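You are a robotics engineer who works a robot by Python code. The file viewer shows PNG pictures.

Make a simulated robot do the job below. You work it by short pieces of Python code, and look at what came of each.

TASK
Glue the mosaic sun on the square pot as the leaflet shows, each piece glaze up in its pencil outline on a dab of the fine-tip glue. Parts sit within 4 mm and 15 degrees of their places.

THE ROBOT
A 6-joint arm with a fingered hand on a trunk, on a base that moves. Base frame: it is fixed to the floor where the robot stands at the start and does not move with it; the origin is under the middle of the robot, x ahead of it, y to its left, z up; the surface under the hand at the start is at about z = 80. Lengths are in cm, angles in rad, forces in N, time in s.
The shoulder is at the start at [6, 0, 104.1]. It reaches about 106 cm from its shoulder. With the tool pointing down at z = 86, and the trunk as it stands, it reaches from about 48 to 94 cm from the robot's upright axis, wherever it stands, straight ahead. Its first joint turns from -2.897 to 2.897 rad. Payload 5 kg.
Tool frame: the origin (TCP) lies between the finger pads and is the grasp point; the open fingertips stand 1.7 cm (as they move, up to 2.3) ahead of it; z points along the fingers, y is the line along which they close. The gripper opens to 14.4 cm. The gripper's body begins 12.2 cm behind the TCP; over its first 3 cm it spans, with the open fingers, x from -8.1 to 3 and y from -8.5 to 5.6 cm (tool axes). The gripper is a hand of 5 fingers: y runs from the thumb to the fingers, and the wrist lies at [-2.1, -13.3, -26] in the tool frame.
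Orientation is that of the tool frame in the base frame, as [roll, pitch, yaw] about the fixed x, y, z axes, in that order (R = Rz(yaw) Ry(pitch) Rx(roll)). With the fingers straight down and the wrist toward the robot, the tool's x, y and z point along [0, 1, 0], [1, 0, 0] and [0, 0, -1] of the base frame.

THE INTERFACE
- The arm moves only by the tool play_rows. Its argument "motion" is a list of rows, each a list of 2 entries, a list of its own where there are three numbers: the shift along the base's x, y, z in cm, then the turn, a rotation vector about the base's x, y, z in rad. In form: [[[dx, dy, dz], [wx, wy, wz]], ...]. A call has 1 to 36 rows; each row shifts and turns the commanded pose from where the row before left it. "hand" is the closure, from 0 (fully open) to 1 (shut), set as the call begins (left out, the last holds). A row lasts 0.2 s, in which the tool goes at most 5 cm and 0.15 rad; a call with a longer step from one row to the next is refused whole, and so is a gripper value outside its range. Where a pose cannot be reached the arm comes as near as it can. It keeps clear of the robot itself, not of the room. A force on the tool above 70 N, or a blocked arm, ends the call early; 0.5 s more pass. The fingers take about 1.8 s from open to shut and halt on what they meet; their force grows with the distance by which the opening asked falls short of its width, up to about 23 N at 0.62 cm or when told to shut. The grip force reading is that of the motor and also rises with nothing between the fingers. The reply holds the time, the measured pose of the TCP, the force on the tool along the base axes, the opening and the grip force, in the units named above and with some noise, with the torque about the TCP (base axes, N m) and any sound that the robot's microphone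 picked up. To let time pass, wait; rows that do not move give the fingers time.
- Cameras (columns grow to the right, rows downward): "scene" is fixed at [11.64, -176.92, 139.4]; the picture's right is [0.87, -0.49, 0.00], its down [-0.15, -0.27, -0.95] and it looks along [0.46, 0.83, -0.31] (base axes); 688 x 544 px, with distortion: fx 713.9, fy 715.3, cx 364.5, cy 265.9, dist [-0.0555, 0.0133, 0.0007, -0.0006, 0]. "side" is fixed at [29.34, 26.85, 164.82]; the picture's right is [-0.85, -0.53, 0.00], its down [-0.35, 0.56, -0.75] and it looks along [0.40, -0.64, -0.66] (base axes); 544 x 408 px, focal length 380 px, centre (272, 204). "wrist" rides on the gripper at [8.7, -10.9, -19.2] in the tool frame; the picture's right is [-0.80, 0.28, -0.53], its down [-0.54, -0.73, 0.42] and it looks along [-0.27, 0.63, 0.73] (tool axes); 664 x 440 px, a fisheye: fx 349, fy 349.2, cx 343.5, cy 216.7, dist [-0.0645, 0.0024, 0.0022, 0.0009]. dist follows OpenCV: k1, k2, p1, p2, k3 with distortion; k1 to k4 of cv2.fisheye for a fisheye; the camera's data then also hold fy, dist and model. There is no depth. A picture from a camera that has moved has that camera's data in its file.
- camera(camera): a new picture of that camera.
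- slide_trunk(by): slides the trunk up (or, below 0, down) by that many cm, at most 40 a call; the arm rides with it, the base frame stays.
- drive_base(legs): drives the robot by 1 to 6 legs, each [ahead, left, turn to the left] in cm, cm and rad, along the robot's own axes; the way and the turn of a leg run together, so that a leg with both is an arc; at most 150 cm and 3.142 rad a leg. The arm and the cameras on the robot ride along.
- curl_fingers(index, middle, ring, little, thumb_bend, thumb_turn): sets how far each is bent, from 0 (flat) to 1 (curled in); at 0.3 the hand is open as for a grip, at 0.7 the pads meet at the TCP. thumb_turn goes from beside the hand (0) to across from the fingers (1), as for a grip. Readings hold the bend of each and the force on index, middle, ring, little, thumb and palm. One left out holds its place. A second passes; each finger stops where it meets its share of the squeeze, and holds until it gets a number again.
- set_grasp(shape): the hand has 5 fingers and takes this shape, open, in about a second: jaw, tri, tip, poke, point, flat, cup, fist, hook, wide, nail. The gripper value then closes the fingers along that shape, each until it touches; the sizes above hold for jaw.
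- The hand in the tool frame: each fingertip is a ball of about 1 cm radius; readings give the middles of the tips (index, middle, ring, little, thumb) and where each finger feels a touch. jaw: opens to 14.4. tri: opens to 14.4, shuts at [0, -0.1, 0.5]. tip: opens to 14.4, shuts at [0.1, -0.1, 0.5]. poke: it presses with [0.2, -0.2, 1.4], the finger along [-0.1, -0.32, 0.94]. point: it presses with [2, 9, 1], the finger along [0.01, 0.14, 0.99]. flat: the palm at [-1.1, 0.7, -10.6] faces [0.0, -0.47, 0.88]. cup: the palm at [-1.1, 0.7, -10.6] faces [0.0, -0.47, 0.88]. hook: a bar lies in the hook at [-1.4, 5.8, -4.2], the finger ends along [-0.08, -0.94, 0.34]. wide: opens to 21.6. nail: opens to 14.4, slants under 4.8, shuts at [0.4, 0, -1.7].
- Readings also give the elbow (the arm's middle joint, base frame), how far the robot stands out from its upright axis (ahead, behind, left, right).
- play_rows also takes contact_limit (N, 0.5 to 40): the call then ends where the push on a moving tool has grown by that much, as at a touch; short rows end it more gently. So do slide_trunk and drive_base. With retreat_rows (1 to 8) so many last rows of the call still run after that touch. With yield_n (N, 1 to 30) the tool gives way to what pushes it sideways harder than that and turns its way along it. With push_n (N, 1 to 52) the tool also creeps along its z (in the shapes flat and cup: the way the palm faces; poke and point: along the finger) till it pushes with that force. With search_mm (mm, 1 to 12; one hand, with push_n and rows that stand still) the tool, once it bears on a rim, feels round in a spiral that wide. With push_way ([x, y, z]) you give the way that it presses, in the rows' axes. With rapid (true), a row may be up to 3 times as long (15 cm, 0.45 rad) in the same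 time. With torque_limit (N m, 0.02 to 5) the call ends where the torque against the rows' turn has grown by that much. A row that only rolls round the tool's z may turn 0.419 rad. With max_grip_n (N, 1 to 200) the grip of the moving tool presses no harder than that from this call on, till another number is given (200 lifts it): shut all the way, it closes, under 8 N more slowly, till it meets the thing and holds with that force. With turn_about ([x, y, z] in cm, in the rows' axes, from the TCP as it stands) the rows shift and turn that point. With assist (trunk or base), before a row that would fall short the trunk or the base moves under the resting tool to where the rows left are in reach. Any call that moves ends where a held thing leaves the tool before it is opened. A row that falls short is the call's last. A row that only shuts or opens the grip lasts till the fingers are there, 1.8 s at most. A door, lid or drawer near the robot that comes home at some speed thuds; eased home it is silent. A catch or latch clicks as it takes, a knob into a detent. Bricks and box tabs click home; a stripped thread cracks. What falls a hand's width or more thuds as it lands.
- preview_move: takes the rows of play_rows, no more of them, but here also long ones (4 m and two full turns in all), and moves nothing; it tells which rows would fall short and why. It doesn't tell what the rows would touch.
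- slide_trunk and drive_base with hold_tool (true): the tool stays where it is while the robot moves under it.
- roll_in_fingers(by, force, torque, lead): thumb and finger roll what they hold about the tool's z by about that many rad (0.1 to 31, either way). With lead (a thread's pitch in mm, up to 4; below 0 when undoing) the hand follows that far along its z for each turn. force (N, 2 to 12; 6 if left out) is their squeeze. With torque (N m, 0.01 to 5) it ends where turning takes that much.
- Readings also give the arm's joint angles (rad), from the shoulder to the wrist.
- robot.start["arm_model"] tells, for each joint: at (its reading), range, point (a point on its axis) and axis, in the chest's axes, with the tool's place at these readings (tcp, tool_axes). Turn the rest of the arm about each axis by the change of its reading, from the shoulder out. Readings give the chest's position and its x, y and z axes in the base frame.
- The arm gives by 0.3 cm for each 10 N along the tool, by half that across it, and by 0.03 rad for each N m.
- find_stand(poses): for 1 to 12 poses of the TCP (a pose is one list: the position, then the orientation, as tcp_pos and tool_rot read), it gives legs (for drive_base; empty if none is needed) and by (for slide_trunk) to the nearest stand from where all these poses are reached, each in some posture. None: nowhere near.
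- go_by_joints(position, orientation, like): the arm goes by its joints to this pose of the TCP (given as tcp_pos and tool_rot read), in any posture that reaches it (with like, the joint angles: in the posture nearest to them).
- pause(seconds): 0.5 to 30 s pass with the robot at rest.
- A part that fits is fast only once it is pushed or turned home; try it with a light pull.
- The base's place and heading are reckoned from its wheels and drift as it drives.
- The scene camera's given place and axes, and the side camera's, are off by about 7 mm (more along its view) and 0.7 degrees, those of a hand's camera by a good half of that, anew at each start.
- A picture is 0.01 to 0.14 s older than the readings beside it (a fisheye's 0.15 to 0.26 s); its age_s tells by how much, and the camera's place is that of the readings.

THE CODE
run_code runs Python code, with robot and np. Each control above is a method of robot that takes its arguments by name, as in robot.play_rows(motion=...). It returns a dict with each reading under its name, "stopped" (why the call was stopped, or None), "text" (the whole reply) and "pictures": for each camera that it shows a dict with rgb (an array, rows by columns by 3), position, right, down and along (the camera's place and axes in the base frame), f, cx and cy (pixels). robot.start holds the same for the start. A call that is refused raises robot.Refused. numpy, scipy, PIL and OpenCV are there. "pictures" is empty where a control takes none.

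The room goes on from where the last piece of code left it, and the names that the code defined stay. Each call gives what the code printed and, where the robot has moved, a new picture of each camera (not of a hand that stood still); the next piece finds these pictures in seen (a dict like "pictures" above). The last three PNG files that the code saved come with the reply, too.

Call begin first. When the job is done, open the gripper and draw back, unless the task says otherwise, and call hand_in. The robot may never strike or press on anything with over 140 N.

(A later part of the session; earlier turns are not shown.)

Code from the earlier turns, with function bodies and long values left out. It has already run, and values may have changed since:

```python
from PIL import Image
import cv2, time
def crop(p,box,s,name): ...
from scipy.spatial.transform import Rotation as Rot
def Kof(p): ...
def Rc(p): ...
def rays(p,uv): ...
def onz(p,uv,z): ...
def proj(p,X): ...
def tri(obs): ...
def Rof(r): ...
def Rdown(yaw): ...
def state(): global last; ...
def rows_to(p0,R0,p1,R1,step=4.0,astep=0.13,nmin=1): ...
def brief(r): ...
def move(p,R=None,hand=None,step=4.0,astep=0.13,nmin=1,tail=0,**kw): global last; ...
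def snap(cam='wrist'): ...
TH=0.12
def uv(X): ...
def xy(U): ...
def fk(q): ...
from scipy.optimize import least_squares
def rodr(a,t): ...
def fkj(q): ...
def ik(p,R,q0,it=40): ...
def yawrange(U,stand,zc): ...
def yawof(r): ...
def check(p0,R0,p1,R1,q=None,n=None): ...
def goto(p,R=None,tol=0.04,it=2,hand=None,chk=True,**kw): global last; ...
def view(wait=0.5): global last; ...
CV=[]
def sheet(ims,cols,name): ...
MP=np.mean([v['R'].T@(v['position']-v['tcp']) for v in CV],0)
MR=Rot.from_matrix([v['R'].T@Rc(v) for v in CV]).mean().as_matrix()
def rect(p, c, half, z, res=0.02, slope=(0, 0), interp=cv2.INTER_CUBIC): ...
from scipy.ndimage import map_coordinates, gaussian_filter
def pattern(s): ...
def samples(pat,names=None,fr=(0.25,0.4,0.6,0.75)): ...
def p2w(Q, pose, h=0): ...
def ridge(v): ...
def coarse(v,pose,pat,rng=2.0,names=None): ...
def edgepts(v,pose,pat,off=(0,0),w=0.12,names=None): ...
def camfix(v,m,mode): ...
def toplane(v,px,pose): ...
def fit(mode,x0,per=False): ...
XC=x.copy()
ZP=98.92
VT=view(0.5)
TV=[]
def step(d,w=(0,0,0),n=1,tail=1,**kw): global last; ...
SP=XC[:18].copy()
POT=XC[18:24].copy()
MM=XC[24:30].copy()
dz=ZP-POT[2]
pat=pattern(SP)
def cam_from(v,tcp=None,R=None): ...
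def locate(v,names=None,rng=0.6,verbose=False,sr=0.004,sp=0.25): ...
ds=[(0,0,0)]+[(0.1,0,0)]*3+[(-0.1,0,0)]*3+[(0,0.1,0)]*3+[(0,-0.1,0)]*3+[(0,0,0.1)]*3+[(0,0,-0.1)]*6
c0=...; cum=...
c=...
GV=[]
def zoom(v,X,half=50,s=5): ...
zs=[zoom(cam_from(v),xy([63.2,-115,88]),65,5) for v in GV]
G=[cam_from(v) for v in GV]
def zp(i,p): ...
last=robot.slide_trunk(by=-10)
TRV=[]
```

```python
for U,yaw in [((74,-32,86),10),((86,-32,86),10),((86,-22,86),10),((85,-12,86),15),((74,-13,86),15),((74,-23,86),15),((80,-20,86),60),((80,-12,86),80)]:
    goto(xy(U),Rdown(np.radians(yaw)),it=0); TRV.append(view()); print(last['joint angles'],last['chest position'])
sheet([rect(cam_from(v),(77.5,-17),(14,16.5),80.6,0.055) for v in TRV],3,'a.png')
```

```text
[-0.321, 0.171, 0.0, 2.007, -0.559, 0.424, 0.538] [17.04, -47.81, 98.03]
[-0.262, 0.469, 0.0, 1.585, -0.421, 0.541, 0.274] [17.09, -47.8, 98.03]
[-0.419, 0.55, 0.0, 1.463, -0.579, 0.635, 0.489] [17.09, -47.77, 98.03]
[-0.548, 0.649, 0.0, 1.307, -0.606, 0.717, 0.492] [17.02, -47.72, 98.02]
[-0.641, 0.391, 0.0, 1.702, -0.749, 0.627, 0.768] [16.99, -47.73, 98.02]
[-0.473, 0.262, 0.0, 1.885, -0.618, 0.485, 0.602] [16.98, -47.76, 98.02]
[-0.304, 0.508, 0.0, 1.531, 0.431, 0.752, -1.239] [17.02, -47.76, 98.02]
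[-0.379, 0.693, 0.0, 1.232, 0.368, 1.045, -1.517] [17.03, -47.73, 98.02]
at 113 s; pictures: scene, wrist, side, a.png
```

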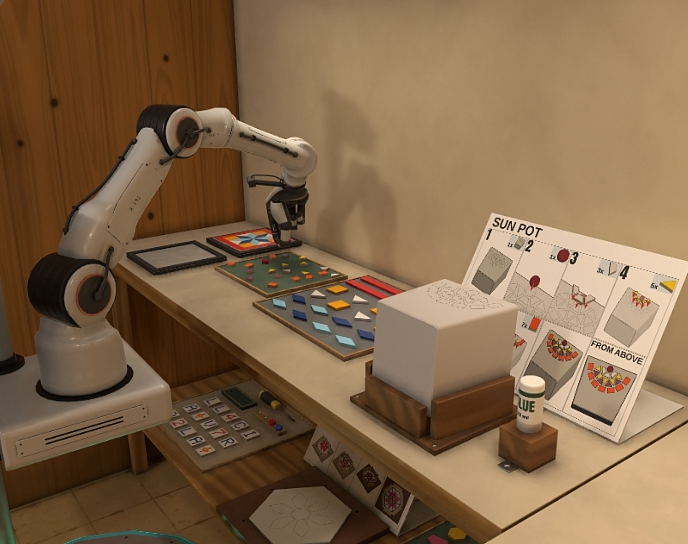

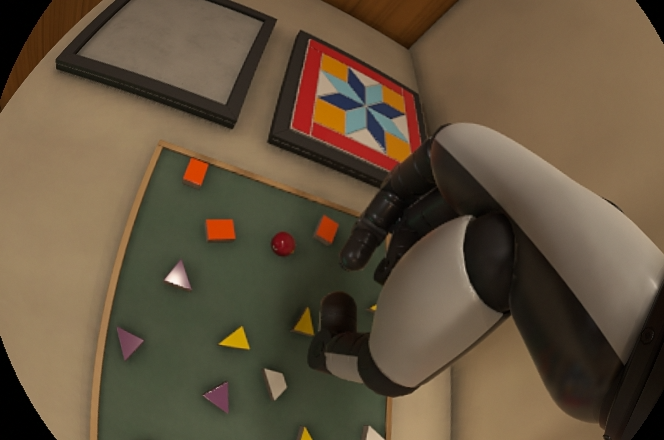

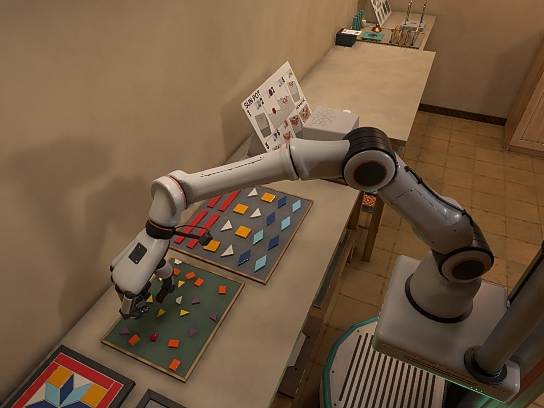

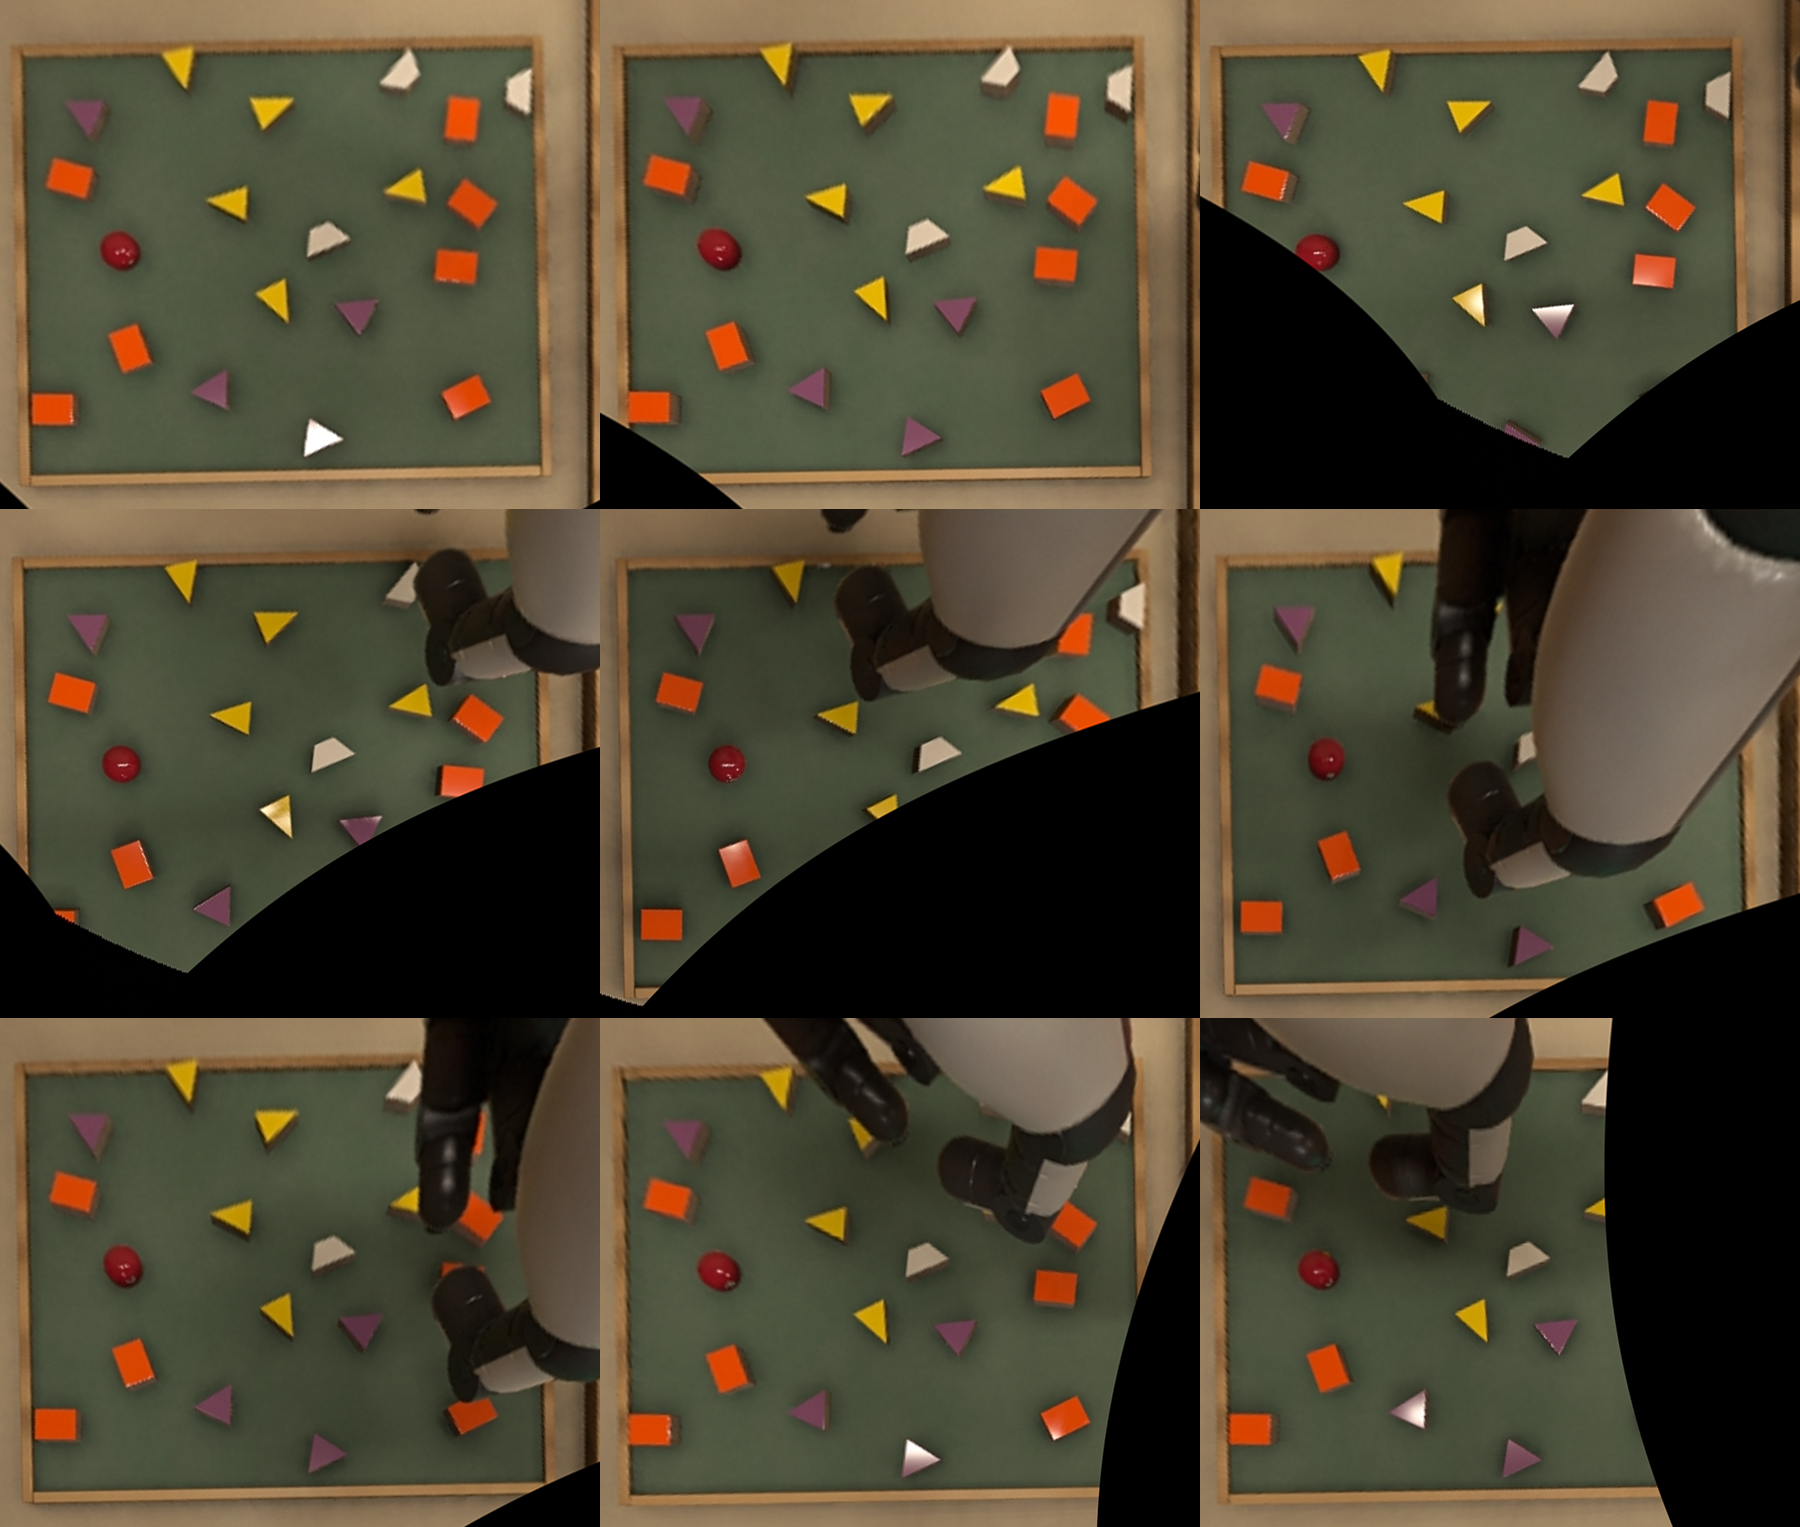

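```python
def centroid(a):
    b=np.roll(a,-1,0); cr=a[:,0]*b[:,1]-a[:,1]*b[:,0]; return ((a+b)*cr[:,None]).sum(0)/(3*cr.sum())
# piece shapes: local x = radial outward on the pot, origin = centroid
rc,wa,w0,w1,wh0,wh1,ya,y0,y1,yh,pa,p0_,p1_,ph,oa,o0,o1,oh=SP
SH={'W':np.array([(w0,-wh0),(w1,-wh1),(w1,wh1),(w0,wh0)]),'Y':np.array([(y0,-yh),(y1,0),(y0,yh)]),'P':np.array([(p0_,0),(p1_,-ph),(p1_,ph)]),'O':np.array([(o0,-oh),(o1,-oh),(o1,oh),(o0,oh)]),'R':pat['R'].copy()}
for k in SH: SH[k]=SH[k]-centroid(SH[k])
def rot2(a): return np.array([[np.cos(a),-np.sin(a)],[np.sin(a),np.cos(a)]])
def polysamp(a,fr=(0.2,0.32,0.44,0.56,0.68,0.8)):
    b=np.roll(a,-1,0); d=b-a; n=np.c_[d[:,1],-d[:,0]]/np.linalg.norm(d,axis=1)[:,None]
    if len(a)>8: fr=(0.5,)
    return np.vstack([a+f*d for f in fr]),np.vstack([n]*len(fr)),np.tile(np.arange(len(a)),len(fr))
def samp(v,U,z):
    px=proj(v,xy(np.c_[U.reshape(-1,2),np.full(U.size//2,z)]))
    im=v['rgb'].astype(np.float32)
    return np.stack([map_coordinates(im[...,c],[px[:,1],px[:,0]],order=1) for c in range(3)],-1).reshape(U.shape[:-1]+(3,))
def piece_edges(v,typ,pose,z,w=0.25):
    Q,N,E=polysamp(SH[typ]); Rm=rot2(pose[2]); Qw=Q@Rm.T+pose[:2]; Nw=N@Rm.T; t=np.linspace(-w,w,21)
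    C=samp(v,Qw[:,None]+t[None,:,None]*Nw[:,None],z)
    top=np.median(samp(v,(Q*0.35)@Rm.T+pose[:2],z),0)
    D=np.linalg.norm(C-top,axis=2); out=np.zeros(len(Q)); ok=np.zeros(len(Q),bool)
    for i in range(len(Q)):
        d=D[i]; lo=d[:3].mean()
        if lo>45: continue
        j=np.argmax(d>lo+28)
        if j==0: continue
        hi=d[j:j+5].max(); th=(lo+hi)/2; j=np.argmax(d>th)
        if j==0: continue
        out[i]=t[j-1]+(t[j]-t[j-1])*(th-d[j-1])/(d[j]-d[j-1]); ok[i]=True
    U=Qw+out[:,None]*Nw; px=proj(v,xy(np.c_[U,np.full(len(U),z)]))
    ok&=(px[:,0]>3)&(px[:,0]<660)&(px[:,1]>3)&(px[:,1]<436)&(C.sum(2).min(1)>0)
    return U,px,ok,top
def fit_piece(v,typ,pose,z,its=(0.4,0.3,0.25),free_size=True):
    Q,N,E=polysamp(SH[typ]); pose=np.array(pose,float); g=0
    for w in its:
        U,px,ok,top=piece_edges(v,typ,pose,z,w)
        if ok.sum()<6: return None
        p0=pose.copy()
        def f(x): return np.r_[(((U[ok]-x[:2])@rot2(x[2])-Q[ok])*N[ok]).sum(1)-x[3],0.01*(x[:3]-p0),x[3]*(0.1 if free_size else 5)]
        o=least_squares(f,np.r_[pose,0],loss='soft_l1',f_scale=0.02); pose=o.x[:3]; g=o.x[3]
    return dict(pose=pose,grow=g,rms=np.sqrt(np.mean(o.fun[:-4]**2)),frac=ok.mean(),px=px,ok=ok,top=top)
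# first guesses from tile 0 (x,y, direction of local +x as pixel vector)
g0={'w_c':('W',(326,239),(0.36,0.93)),'w_b':('W',(401,73),(-0.85,-0.52)),'w_r':('W',(521,92),(1,-0.05)),
'y_a':('Y',(180,62),(0.25,0.95)),'y_b':('Y',(268,109),(0.9,-0.45)),'y_c':('Y',(233,203),(-1,-0.05)),'y_d':('Y',(409,188),(-0.95,0.3)),'y_e':('Y',(277,299),(0.45,0.9)),
'p_a':('P',(86,114),(0.12,-1)),'p_b':('P',(357,313),(-0.1,-1)),'p_c':('P',(215,389),(1,0)),'p_d':('P',(319,438),(-1,0)),
'o_a':('O',(71,177),(0.25,-1)),'o_b':('O',(130,348),(0.93,-0.36)),'o_c':('O',(52,409),(0,1)),'o_d':('O',(462,118),(1,0.05)),'o_e':('O',(472,203),(0.6,-0.8)),'o_f':('O',(456,266),(0,1)),'o_g':('O',(466,396),(0.43,0.9))}
PCS={}
for k,(ty,p,d) in g0.items(): PCS[k]=dict(t=ty,pose=np.array([91.5-p[1]*0.055,-0.5-p[0]*0.055,np.arctan2(-d[0],-d[1])]))
TC=[cam_from(v) for v in TRV]
FITS={}
for k,pc in PCS.items():
    for i,v in enumerate(TC):
        r=fit_piece(v,pc['t'],pc['pose'],80.6,its=(0.5,0.4,0.3,0.25))
        if r and r['frac']>0.85 and r['rms']<0.035: FITS[k,i]=r
    rr=[r for (kk,i),r in FITS.items() if kk==k]
    if rr: print(k,len(rr),np.mean([r['pose'] for r in rr],0),np.std([r['pose'] for r in rr],0),round(np.mean([r['grow'] for r in rr]),3),round(np.mean([r['rms'] for r in rr]),3))
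    else: print(k,'none')
```

```text
w_c 7 [ 78.339 -18.395  -2.746] [0.191 0.155 0.004] 0.024 0.011
w_b 3 [ 87.514 -22.634   0.875] [0.145 0.06  0.008] 0.004 0.014
w_r 3 [ 86.491 -29.111  -1.615] [0.153 0.038 0.004] 0.001 0.013
y_a 7 [ 87.966 -10.514  -2.936] [0.187 0.238 0.007] -0.014 0.016
y_b 5 [ 85.488 -15.332  -1.18 ] [0.198 0.154 0.004] -0.023 0.021
y_c 8 [ 80.295 -13.388   1.483] [0.177 0.237 0.007] -0.008 0.015
y_d 4 [ 81.098 -23.085   1.737] [0.176 0.152 0.018] -0.019 0.02
y_e 5 [ 75.088 -15.708  -2.688] [0.133 0.124 0.005] -0.008 0.011
p_a 2 [85.443 -5.379  0.03 ] [0.129 0.095 0.015] 0.009 0.03
p_b 4 [ 74.336 -20.2     0.103] [0.135 0.15  0.008] 0.021 0.012
p_c 2 [ 70.031 -12.618  -1.566] [0.026 0.262 0.023] 0.024 0.028
p_d 1 [ 67.295 -17.912   1.459] [0. 0. 0.] 0.023 0.03
o_a 8 [81.678 -4.365 -0.26 ] [0.168 0.218 0.007] -0.038 0.01
o_b 7 [72.313 -7.695 -1.218] [0.194 0.21  0.006] -0.022 0.014
o_c 6 [69.012 -3.397  3.134] [0.111 0.247 0.005] -0.027 0.012
o_d 3 [ 84.942 -25.889  -1.676] [0.14  0.04  0.005] -0.041 0.008
o_e 4 [ 80.364 -26.536  -0.652] [0.151 0.188 0.012] -0.036 0.016
o_f 3 [ 76.839 -25.568   3.045] [0.109 0.014 0.009] -0.019 0.013
o_g 1 [ 69.723 -26.103  -2.673] [0. 0. 0.] 0.011 0.01
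at 113 s; pictures: none, as the robot has not moved
```

```python
PV=CV+[VT,TV[3],TV[10],TV[18]]
PE=[]
for v in PV:
    c=locate(v); PE.append(edgepts(c,POT,pat))
keys=[k for k in PCS if any(kk==k for kk,i in FITS)]
def unp(v,px):
    n=cv2.fisheye.undistortPoints(np.array(px,float).reshape(-1,1,2),Kof(v),np.array(v['dist'],float)).reshape(-1,2); return np.c_[n,np.ones(len(n))]
PEr=[unp(v,px[ok]) for v,(px,ok) in zip(PV,PE)]
FR={ki:unp(TRV[ki[1]],r['px'][r['ok']]) for ki,r in FITS.items()}
RZ=Rot.from_euler('z',-TH).as_matrix()
def hit(v,dx,m,n,z):
    Rt=Rot.from_rotvec(dx[3:]).as_matrix()@v['R']; o=RZ@(v['tcp']+dx[:3]+Rt@(MP+m[:3])); d=n@(RZ@Rt@MR@Rot.from_rotvec(m[3:]).as_matrix()).T
    return (o+d*((z-o[2])/d[:,2])[:,None])[:,:2]
nP,nT=len(PV),len(TRV)
def unpack(x):
    i=0;out=[]
    for n in (18,3,6,1,4,3*len(keys),6*nP,6*nT): out.append(x[i:i+n]); i+=n
    return out
PSm={t:polysamp(SH[t]) for t in 'WYPO'}
def fb(x):
    s,pp,m,zt,gr,pcs,dP,dT=unpack(x); Q,N,L=samples(pattern(s)); r=[]
    for i,v in enumerate(PV):
        ok=PE[i][1]; q=(hit(v,dP[6*i:6*i+6],m,PEr[i],ZP)-pp[:2])@rot2(pp[2]); r.append(((q-Q[ok])*N[ok]).sum(1)/0.03)
    for (k,i),f in FITS.items():
        j=keys.index(k); t=PCS[k]['t']; Qp,Np,E=PSm[t]; ok=f['ok']
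        q=(hit(TRV[i],dT[6*i:6*i+6],m,FR[k,i],zt[0])-pcs[3*j:3*j+2])@rot2(pcs[3*j+2]); r.append((((q-Qp[ok])*Np[ok]).sum(1)-gr['WYPO'.index(t)])/0.04)
    sg=np.array([.07]*3+[.0015]*3); r+= [(dP.reshape(-1,6)/sg).ravel(),(dT.reshape(-1,6)/sg).ravel(),m[:3]/0.5,m[3:]/0.01]
    return np.concatenate(r)
x0=np.r_[SP,POT[[0,1,3]],MM,80.8,np.zeros(4),np.concatenate([np.mean([r['pose'] for (kk,i),r in FITS.items() if kk==k],0) for k in keys]),np.zeros(6*(nP+nT))]
t0=time.time(); o=least_squares(fb,x0,loss='soft_l1',x_scale='jac',max_nfev=15); print(time.time()-t0,np.sqrt(np.mean(o.fun**2)))
s,pp,m,zt,gr,pcs,dP,dT=unpack(o.x); print(s,pp,m,zt,gr); print(dP.reshape(-1,6)); print(dT.reshape(-1,6))
```

```text
20.31801176071167 0.548985287634828
[1.033 1.049 1.35  2.576 0.542 1.237 0.627 3.128 5.27  0.864 0.629 3.545 5.313 1.171 0.445 5.765 7.343 1.071] [ 70.073 -94.997   0.02 ] [-0.373  0.2    0.217 -0.002  0.001 -0.006] [80.885] [ 0.007 -0.019  0.013 -0.04 ]
[[-0.006 -0.005 -0.012 -0.001  0.     0.001]
 [ 0.042  0.058  0.012 -0.001  0.001 -0.   ]
 [-0.011 -0.017 -0.019 -0.001  0.    -0.   ]
 [ 0.004  0.022 -0.107 -0.     0.001 -0.   ]
 [-0.044 -0.002  0.001 -0.    -0.    -0.001]
 [-0.013 -0.039  0.038 -0.002  0.     0.001]
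 [ 0.02   0.171 -0.066 -0.     0.001  0.001]
 [ 0.008 -0.004 -0.008 -0.001 -0.     0.   ]
 [ 0.024 -0.004  0.044 -0.     0.     0.   ]
 [ 0.029 -0.016 -0.004 -0.001  0.001 -0.001]
 [ 0.06  -0.062  0.016 -0.     0.001 -0.001]
 [-0.025 -0.047  0.058 -0.001  0.    -0.   ]
 [-0.044  0.071 -0.001 -0.001 -0.001 -0.001]]
[[-0.025 -0.004  0.087  0.     0.001 -0.001]
 [-0.016 -0.03  -0.026  0.002 -0.     0.001]
 [ 0.183 -0.071 -0.002 -0.001  0.001  0.001]
 [ 0.271  0.177 -0.118 -0.    -0.002 -0.   ]
 [ 0.196  0.425 -0.032  0.001 -0.001 -0.   ]
 [-0.07   0.4   -0.004 -0.004 -0.001 -0.002]
 [-0.133  0.195 -0.063  0.002 -0.    -0.001]
 [ 0.179 -0.049  0.021  0.001  0.     0.   ]
 [ 0.15  -0.027 -0.079  0.001  0.003  0.001]]
at 113 s; pictures: none, as the robot has not moved
```

```python
SP=s.copy(); POT=np.array([pp[0],pp[1],ZP,pp[2],0,0]); MM=m.copy(); pat=pattern(SP); ZT=float(zt[0])
for j,k in enumerate(keys): PCS[k]['pose']=pcs[3*j:3*j+3].copy()
PCS['red']=dict(t='R',pose=np.array([77.5,-7.2,0]))
goto(xy([75,-20,88]),Rdown(np.radians(30)),it=0)
last=robot.slide_trunk(by=-3)
R=Rdown(np.radians(50)); goto(xy([83,-19.2,83]),R,it=0,hand=0.87); print(last['joint angles'])
goto(xy([83,-19.2,81.0]),R,it=0)
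v=view(); 
last=robot.play_rows(motion=[[[0,0,-0.1],[0,0,0]]]*25,contact_limit=1.5); print(last['text'])
for i in range(3):
    step((0,0,-0.07),tail=3); print(last['tcp_pos'],last['tool_rot'],last.get('mean force'),last['finger forces'],last.get('touch'),last['fingertips'][0],last['fingertips'][4])
```

```text
[-0.33, 0.56, 0.0, 1.449, 0.297, 0.675, -0.922]
clock: 119.8
tcp_pos: [84.69, -9.23, 80.52]
tool_rot: [-3.141, 0.0, 2.443]
force: [0.1, -0.3, 0.8]
ft_torque: [0.02, 0.01, -0.02]
width: 1.83
finger_force: 0.0
shape: nail
bend: [0.72, 0.93, 0.95, 0.96, 0.51, 1.0]
finger forces: [0.6, 0.0, 0.0, 0.0, 0.3, 0.1]
fingertips: [[0.41, 2.03, -1.64], [-1.19, -0.52, -6.69], [-3.5, -1.04, -7.89], [-5.19, -1.21, -8.81], [0.33, -2.02, -1.81]]
touch: [[0.25, 3.47, -0.87], -, -, -, -]
joint angles: [-0.33, 0.581, 0.0, 1.485, 0.356, 0.616, -0.956]
elbow: [43.24, -37.29, 122.87]
joints allow a turn about the tool's z of: [0.175, -1.222]
trunk travel left (down, up): [-36.2, 22.8]
robot x, y, heading: [17.29, -47.83, 0.119]
stands out: [80.2, 31.9, 36.9, 31.9]
chest position: [17.13, -47.66, 95.3]
chest axes: [[0.9931, 0.1172, -0.0014], [-0.1172, 0.9931, -0.0011], [0.0012, 0.0012, 1.0]]
stopped in row 6: the force on the tool changed by as much as was asked; the commanded pose now lies on the row's line, as far along as the tool got
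[84.69, -9.23, 80.53] [3.14, -0.002, 2.444] [0.03, 0.01, 0.8] [0.6, 0.0, 0.0, 0.0, 0.1, 0.0] [[0.3, 3.43, -0.99], None, None, None, None] [0.41, 2.03, -1.64] [0.28, -2.11, -1.78]
[84.72, -9.21, 80.5] [3.14, -0.002, 2.444] [-0.22, 0.23, 1.97] [2.0, 0.0, 0.0, 0.1, 0.4, 0.0] [[0.3, 3.37, -1.13], None, None, None, [-0.08, -3.41, -1.02]] [0.41, 2.03, -1.64] [0.28, -2.11, -1.78]
[84.6, -9.14, 80.52] [3.139, -0.001, 2.442] [0.16, -0.52, 2.93] [2.0, 0.0, 0.0, 0.1, 1.1, 0.0] [[0.29, 3.5, -1.1], None, None, None, [-0.06, -3.29, -1.02]] [0.41, 2.03, -1.64] [0.32, -2.01, -1.74]
at 123 s; pictures: scene, wrist, side
```

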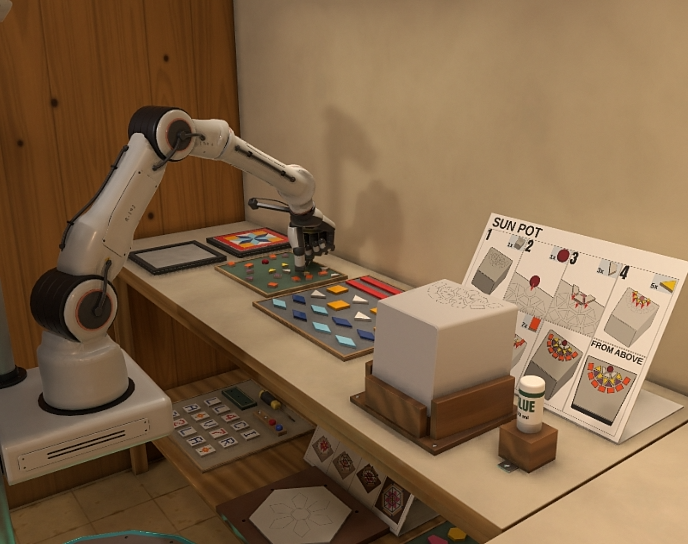

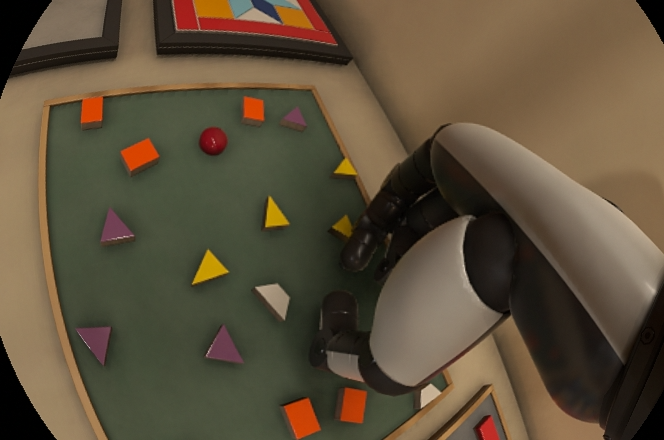

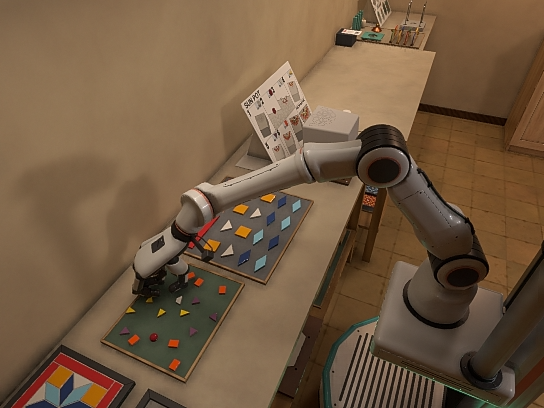

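```python
VT2=view()
step((0,0,3),n=3)
cen={}
for (k,i),r in FITS.items():
    cen[k,i]=proj(TC[i],xy([r['pose'][0],r['pose'][1],80.6]))[0]
TC2=[cam_from(v) for v in TRV]
for z in np.arange(80.6,82.1,0.15):
    e=[]
    for k in keys:
        a=np.array([uv(onz(TC2[i],cen[k,i],z))[0,:2] for (kk,i) in cen if kk==k])
        if len(a)>2: e.append(a-a.mean(0))
    print(round(z,2),np.sqrt((np.vstack(e)**2).mean(0)))
crop(VT2,(180,170,420,420),4,'a.png')
```

```text
80.6 [0.165 0.184]
80.75 [0.14  0.156]
80.9 [0.116 0.129]
81.05 [0.095 0.102]
81.2 [0.079 0.079]
81.35 [0.07  0.062]
81.5 [0.072 0.056]
81.65 [0.084 0.065]
81.8 [0.103 0.085]
81.95 [0.125 0.109]
at 125 s; pictures: scene, wrist, side, a.png
```

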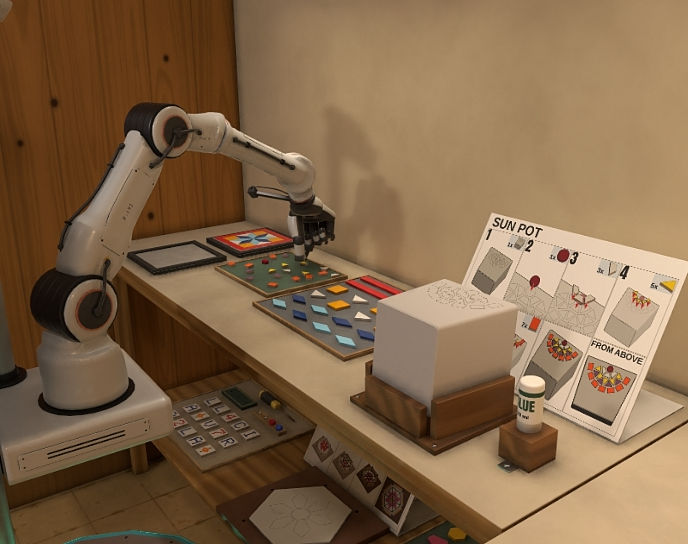

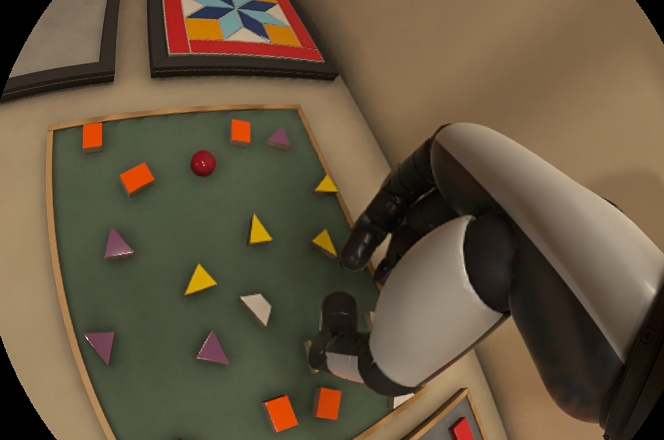

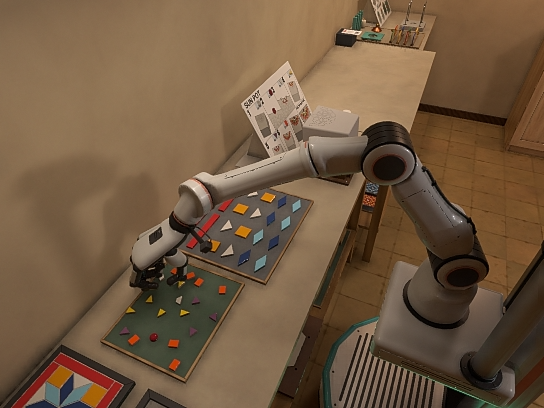

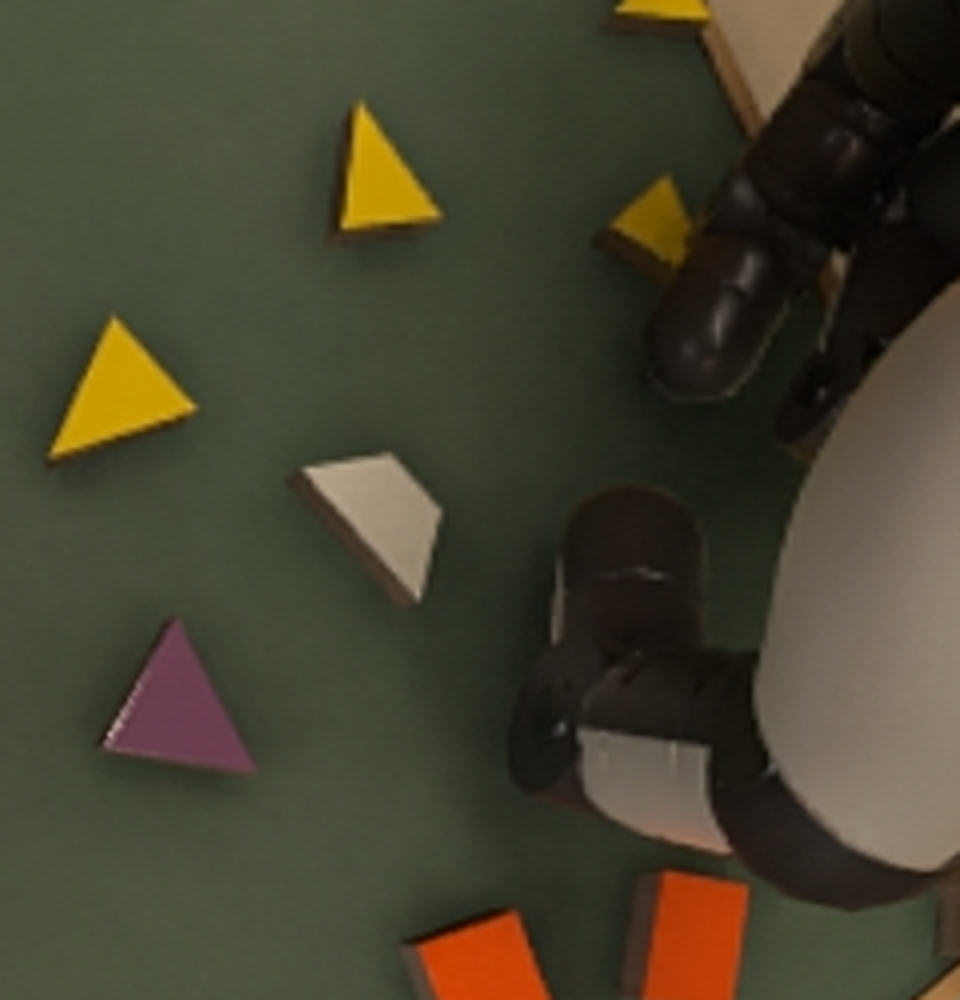

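```python
TRV.append(VT2); nT=len(TRV); TC=[cam_from(v) for v in TRV]; ZT=81.45
for k in keys:
    a=np.array([uv(onz(TC[i],cen[k,i],ZT))[0,:2] for (kk,i) in cen if kk==k]); PCS[k]['pose'][:2]=a.mean(0)
FITS={}
for k in keys:
    pc=PCS[k]
    for i,v in enumerate(TC):
        r=fit_piece(v,pc['t'],pc['pose'],ZT,its=(0.35,0.3,0.25))
        if r and r['frac']>0.85 and r['rms']<0.03: FITS[k,i]=r
keys=[k for k in PCS if any(kk==k for kk,i in FITS)]; print(len(keys),len(FITS))
FR={ki:unp(TRV[ki[1]],r['px'][r['ok']]) for ki,r in FITS.items()}
x0=np.r_[SP,POT[[0,1,3]],MM,ZT,np.zeros(4),np.concatenate([np.mean([r['pose'] for (kk,i),r in FITS.items() if kk==k],0) for k in keys]),np.zeros(6*(nP+nT))]
o=least_squares(fb,x0,method='lm',max_nfev=3000); print(np.sqrt(np.mean(o.fun**2)))
s,pp,m,zt,gr,pcs,dP,dT=unpack(o.x); print(s,pp,m,zt,gr); print(dP.reshape(-1,6).std(0)); print(dT.reshape(-1,6))
SP=s.copy(); POT=np.array([pp[0],pp[1],ZP,pp[2],0,0]); MM=m.copy(); pat=pattern(SP); ZT=float(zt[0])
for j,k in enumerate(keys): PCS[k]['pose']=pcs[3*j:3*j+3].copy(); print(k,PCS[k]['pose'])
R=Rdown(np.radians(40)); goto(xy([72.3,-15.3,84]),R,it=0)
R=Rdown(TH+np.radians(-8)); goto(xy([70.6,-22.7,83]),R,it=0); print(last['joint angles'])
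```

```text
19 98
0.508022684084948
[1.029 1.049 1.344 2.567 0.54  1.232 0.627 3.116 5.249 0.86  0.629 3.532 5.294 1.167 0.445 5.744 7.315 1.067] [ 70.031 -94.97    0.023] [-0.408  0.169  0.331  0.     0.001 -0.007] [81.444] [-0.008 -0.026 -0.    -0.05 ]
[0.036 0.064 0.047 0.    0.001 0.001]
[[-0.047  0.029 -0.1   -0.001  0.001 -0.002]
 [ 0.04   0.047  0.016  0.002  0.     0.001]
 [-0.085 -0.012  0.07  -0.001 -0.001  0.001]
 [ 0.032 -0.019 -0.064  0.001 -0.002  0.   ]
 [ 0.019  0.02   0.003 -0.    -0.     0.   ]
 [ 0.005 -0.021  0.001  0.001 -0.001 -0.001]
 [-0.072  0.055 -0.007  0.002  0.    -0.001]
 [ 0.104 -0.016  0.063  0.    -0.001  0.001]
 [ 0.002 -0.107 -0.023 -0.    -0.     0.001]
 [ 0.002  0.024  0.042  0.001  0.003 -0.   ]]
w_c [ 77.98  -18.486  -2.74 ]
w_b [ 86.835 -22.641   0.878]
w_r [ 85.857 -28.914  -1.609]
y_a [ 87.276 -10.779  -2.933]
y_b [ 84.855 -15.497  -1.178]
y_c [ 79.884 -13.583   1.49 ]
y_d [ 80.708 -23.013   1.743]
y_e [ 74.761 -15.917  -2.684]
p_a [84.665 -5.831  0.053]
p_b [ 74.02  -20.238   0.112]
p_c [ 69.814 -12.658  -1.584]
p_d [ 67.408 -18.097   1.483]
o_a [81.145 -4.902 -0.258]
o_b [72.112 -8.109 -1.216]
o_c [68.864 -3.99   3.135]
o_d [ 84.352 -25.798  -1.674]
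o_e [ 79.871 -26.334  -0.65 ]
o_f [ 76.504 -25.485   3.05 ]
o_g [ 69.531 -26.032  -2.669]
[-0.576, 0.227, 0.0, 1.943, -0.929, 0.686, 1.089]
at 128 s; pictures: scene, wrist, side
```

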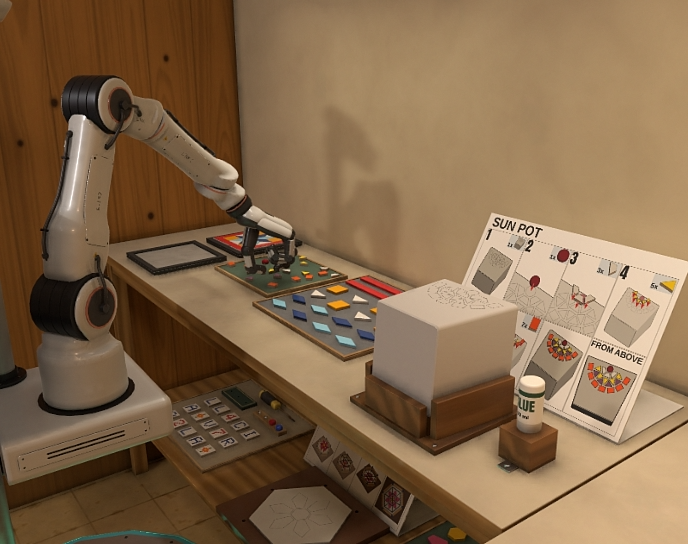

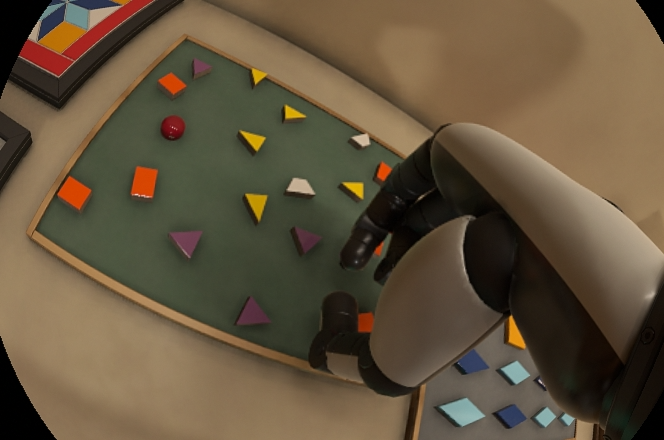

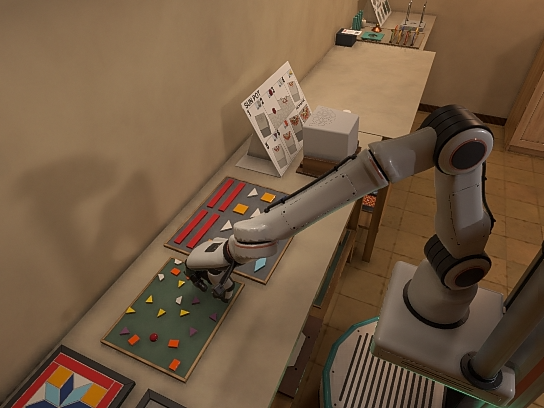

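```python
R=Rdown(TH+np.radians(0)); goto(xy([71.6,-23.1,81.2]),R,it=1)
last=robot.play_rows(motion=[[[0,0,-0.1],[0,0,0]]]*25,contact_limit=1.5); 
def tl(): print(np.array(last['tcp_pos']),np.array(last['tool_rot']),last.get('mean force'),'ff',last['finger forces'][0],last['finger forces'][4],'touch',[last['touch'][i] for i in (0,4)] if last.get('touch') else None,'tips',last['fingertips'][0],last['fingertips'][4],'w',last['width'],'g',last['finger_force'])
tl()
for i in range(4):
    step((0,0,-0.07),tail=3); tl()
VT3=view()
for k in ['p_b','p_c','y_e','p_d']:
    r=fit_piece(cam_from(VT3),PCS[k]['t'],PCS[k]['pose'],ZT); print(k,r['pose']-PCS[k]['pose'],r['grow'])
step((0,0,3),n=3);
```

```text
[ 74.   -14.42  80.18] [ 3.14  -0.004  1.687] None ff 1.2 0.0 touch [[0.92, 1.31, -0.52], None] tips [0.41, 2.03, -1.64] [0.27, -2.02, -1.78] w 1.89 g 0.0
[ 73.99 -14.4   80.26] [ 3.14  -0.004  1.687] [0.36, -0.63, 2.15] ff 2.2 0.0 touch [[0.9, 1.46, -0.61], None] tips [0.41, 2.03, -1.64] [0.27, -2.02, -1.78] w 1.92 g 0.1
[ 74.03 -14.39  80.25] [ 3.137 -0.009  1.686] [0.76, -0.7, 5.04] ff 4.5 0.0 touch [[0.99, 1.38, -0.61], None] tips [0.41, 2.03, -1.64] [0.27, -2.02, -1.78] w 1.86 g 0.0
[ 74.08 -14.36  80.17] [ 3.137 -0.009  1.686] [0.69, -0.61, 5.7] ff 6.0 0.0 touch [[0.89, 1.33, -0.61], None] tips [0.35, 1.91, -1.55] [0.27, -2.02, -1.78] w 1.87 g 0.0
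[ 73.97 -14.32  80.26] [ 3.135 -0.008  1.684] [1.17, -0.93, 7.74] ff 7.8 0.1 touch [[0.97, 1.45, -0.6], None] tips [0.35, 1.93, -1.6] [0.27, -2.02, -1.78] w 1.89 g 0.2
p_b [-0.057  0.115  0.004] 0.0005430832041169831
p_c [-0.006  0.062  0.017] -0.006595182211584274
y_e [-0.049  0.08   0.004] -0.018999616410911947
p_d [-0.132  0.039 -0.052] 0.02373649421661278
at 138 s; pictures: scene, wrist, side
```

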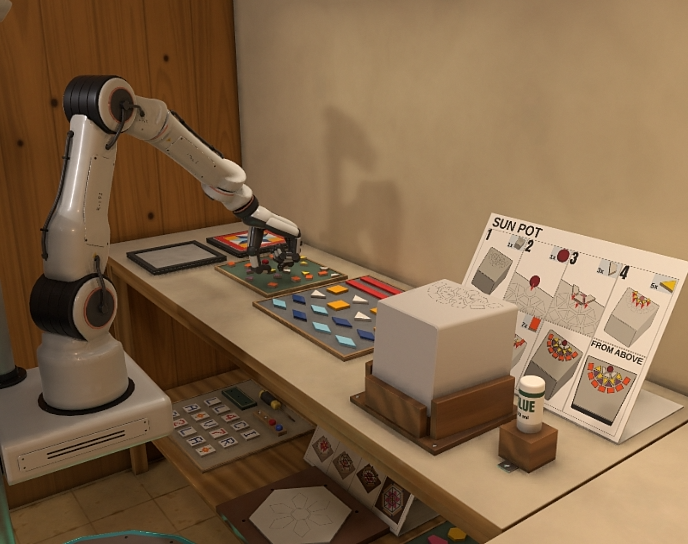

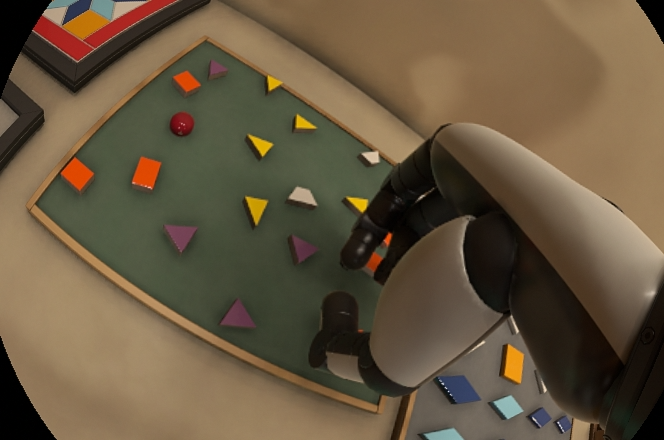

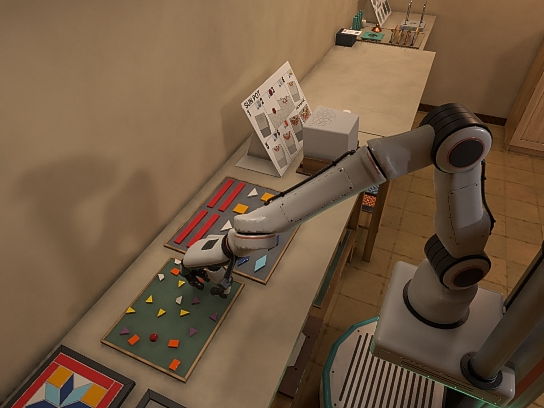

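```python
ZF=80.8
def Rt(yaw,ax=0,ay=0): return Rdown(yaw)@Rot.from_rotvec([ax,ay,0]).as_matrix()
for ax,ay,h in [(-0.1,0,0.87),(-0.05,0.1,0.87),(-0.1,0,0.92)]:
    goto(xy([71.6,-23.1,81.2]),Rt(TH,ax,ay),it=1,hand=h)
    last=robot.play_rows(motion=[[[0,0,-0.1],[0,0,0]]]*25,contact_limit=1.5); print(ax,ay,h); tl()
    for i in range(2):
        step((0,0,-0.05),tail=3); tl()
    step((0,0,1),n=2)
step((0,0,2),n=2);
```

```text
-0.1 0 0.87
[ 73.79 -14.25  80.43] [ 3.04  -0.001  1.695] None ff 0.0 1.1 touch [None, [0.32, -2.21, -0.68]] tips [0.35, 1.93, -1.6] [0.27, -2.02, -1.78] w 1.89 g 0.2
[ 73.8  -14.27  80.43] [ 3.039 -0.004  1.695] [0.33, -0.33, 2.33] ff 0.0 2.9 touch [None, [0.27, -2.21, -0.78]] tips [0.35, 1.93, -1.6] [0.34, -2.07, -1.81] w 1.89 g 0.2
[ 73.79 -14.27  80.42] [ 3.039 -0.004  1.695] [-0.27, -1.21, 4.45] ff 0.1 4.6 touch [None, [0.33, -2.22, -0.66]] tips [0.35, 1.93, -1.6] [0.21, -1.98, -1.83] w 1.94 g 0.1
-0.05 0.1 0.87
[ 73.71 -14.29  80.17] [ 3.093 -0.107  1.692] None ff 0.0 2.0 touch [None, [-0.16, -1.59, -0.68]] tips [0.35, 1.93, -1.6] [0.27, -2.15, -1.85] w 1.92 g 0.1
[ 73.69 -14.32  80.18] [ 3.093 -0.107  1.692] [-1.04, -0.42, 3.08] ff 0.1 3.5 touch [None, [-0.19, -1.5, -0.68]] tips [0.35, 1.93, -1.6] [0.26, -2.01, -1.79] w 1.91 g 0.0
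[ 73.71 -14.3   80.15] [ 3.093 -0.107  1.692] [0.19, -0.59, 3.03] ff 0.0 2.8 touch [None, [-0.2, -1.69, -0.68]] tips [0.35, 1.93, -1.6] [0.26, -2.01, -1.79] w 1.92 g 0.1
-0.1 0 0.92
[ 73.83 -14.34  80.27] [3.042 0.    1.696] None ff 0.0 1.4 touch [None, [0.26, -1.82, -0.72]] tips [0.35, 1.72, -1.61] [0.34, -1.71, -1.85] w 1.26 g 0.0
[ 73.81 -14.33  80.26] [3.044 0.    1.696] [-0.47, -0.65, 2.45] ff 0.0 2.5 touch [None, [0.3, -1.79, -0.65]] tips [0.35, 1.72, -1.61] [0.34, -1.71, -1.85] w 1.26 g 0.1
[ 73.79 -14.32  80.23] [ 3.044 -0.001  1.696] [-1.15, -0.82, 4.54] ff 0.0 4.2 touch [None, [0.3, -1.77, -0.69]] tips [0.35, 1.72, -1.61] [0.34, -1.71, -1.85] w 1.26 g 0.2
at 159 s; pictures: scene, wrist, side
```

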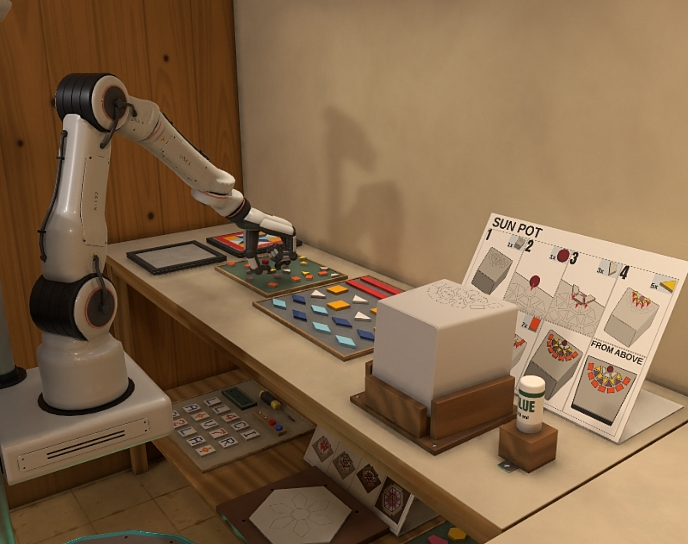

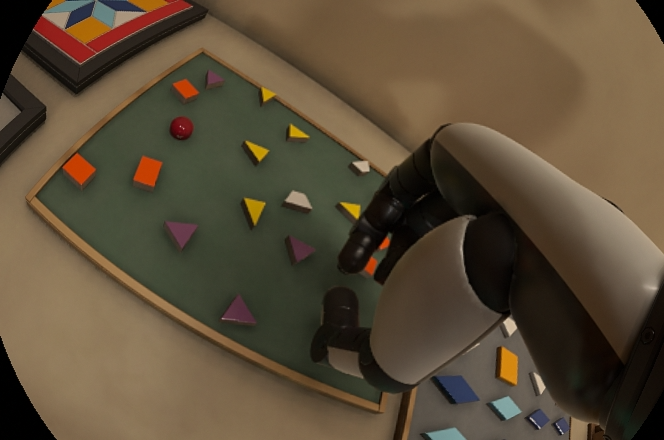

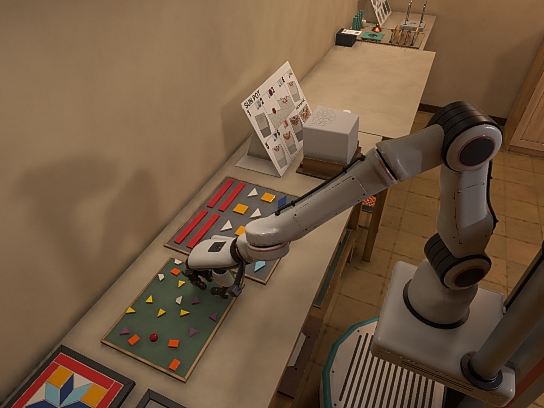

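```python
def toolcam(v):
    o=dict(v); o['position']=MP+MM[:3]; o['right'],o['down'],o['along']=(MR@Rot.from_rotvec(MM[3:]).as_matrix()).T; return o
def hidden(v,px,margin=0.08):
    tc=toolcam(v); d=rays(tc,px); o=tc['position']; h=np.zeros(len(d),bool)
    for tip,dirn,r in ((v['tips'][0],np.array([0,2.5,-0.9]),0.92),(v['tips'][4],np.array([-0.55,-2.5,-0.5]),1.1)):
        for f in np.linspace(0,1.5,10):
            c=tip+f*dirn-o; h|=np.linalg.norm(c-(d@c)[:,None]*d,axis=1)<r+margin
    return h
def showmask(v,name,box=(290,210,400,360),s=7):
    yy,xx=np.mgrid[box[1]:box[3]:1/s,box[0]:box[2]:1/s]; h=hidden(v,np.c_[xx.ravel(),yy.ravel()]-0.5+0.5/s,0).reshape(xx.shape).astype(np.uint8)
    im=np.array(Image.fromarray(v['rgb']).crop(box).resize((h.shape[1],h.shape[0]),Image.BICUBIC)); e=cv2.morphologyEx(h,cv2.MORPH_GRADIENT,np.ones((2,2),np.uint8))>0; im[e]=(0,255,255); return im
sheet([showmask(VT,''),showmask(CV[2],'')],2,'a.png')
goto(xy([69.6,-26,83]),Rt(-2.669+np.pi+TH,-0.04),hand=0.82,it=0); v=view(); brief(last)
```

```text
t 160.7 p [ 72.32 -17.39  83.11] rot [ 3.097 -0.002  2.156] F [0.5, 0.3, -0.2] w 2.24 gf 0.1 stop None
at 161 s; pictures: scene, wrist, side, a.png
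```

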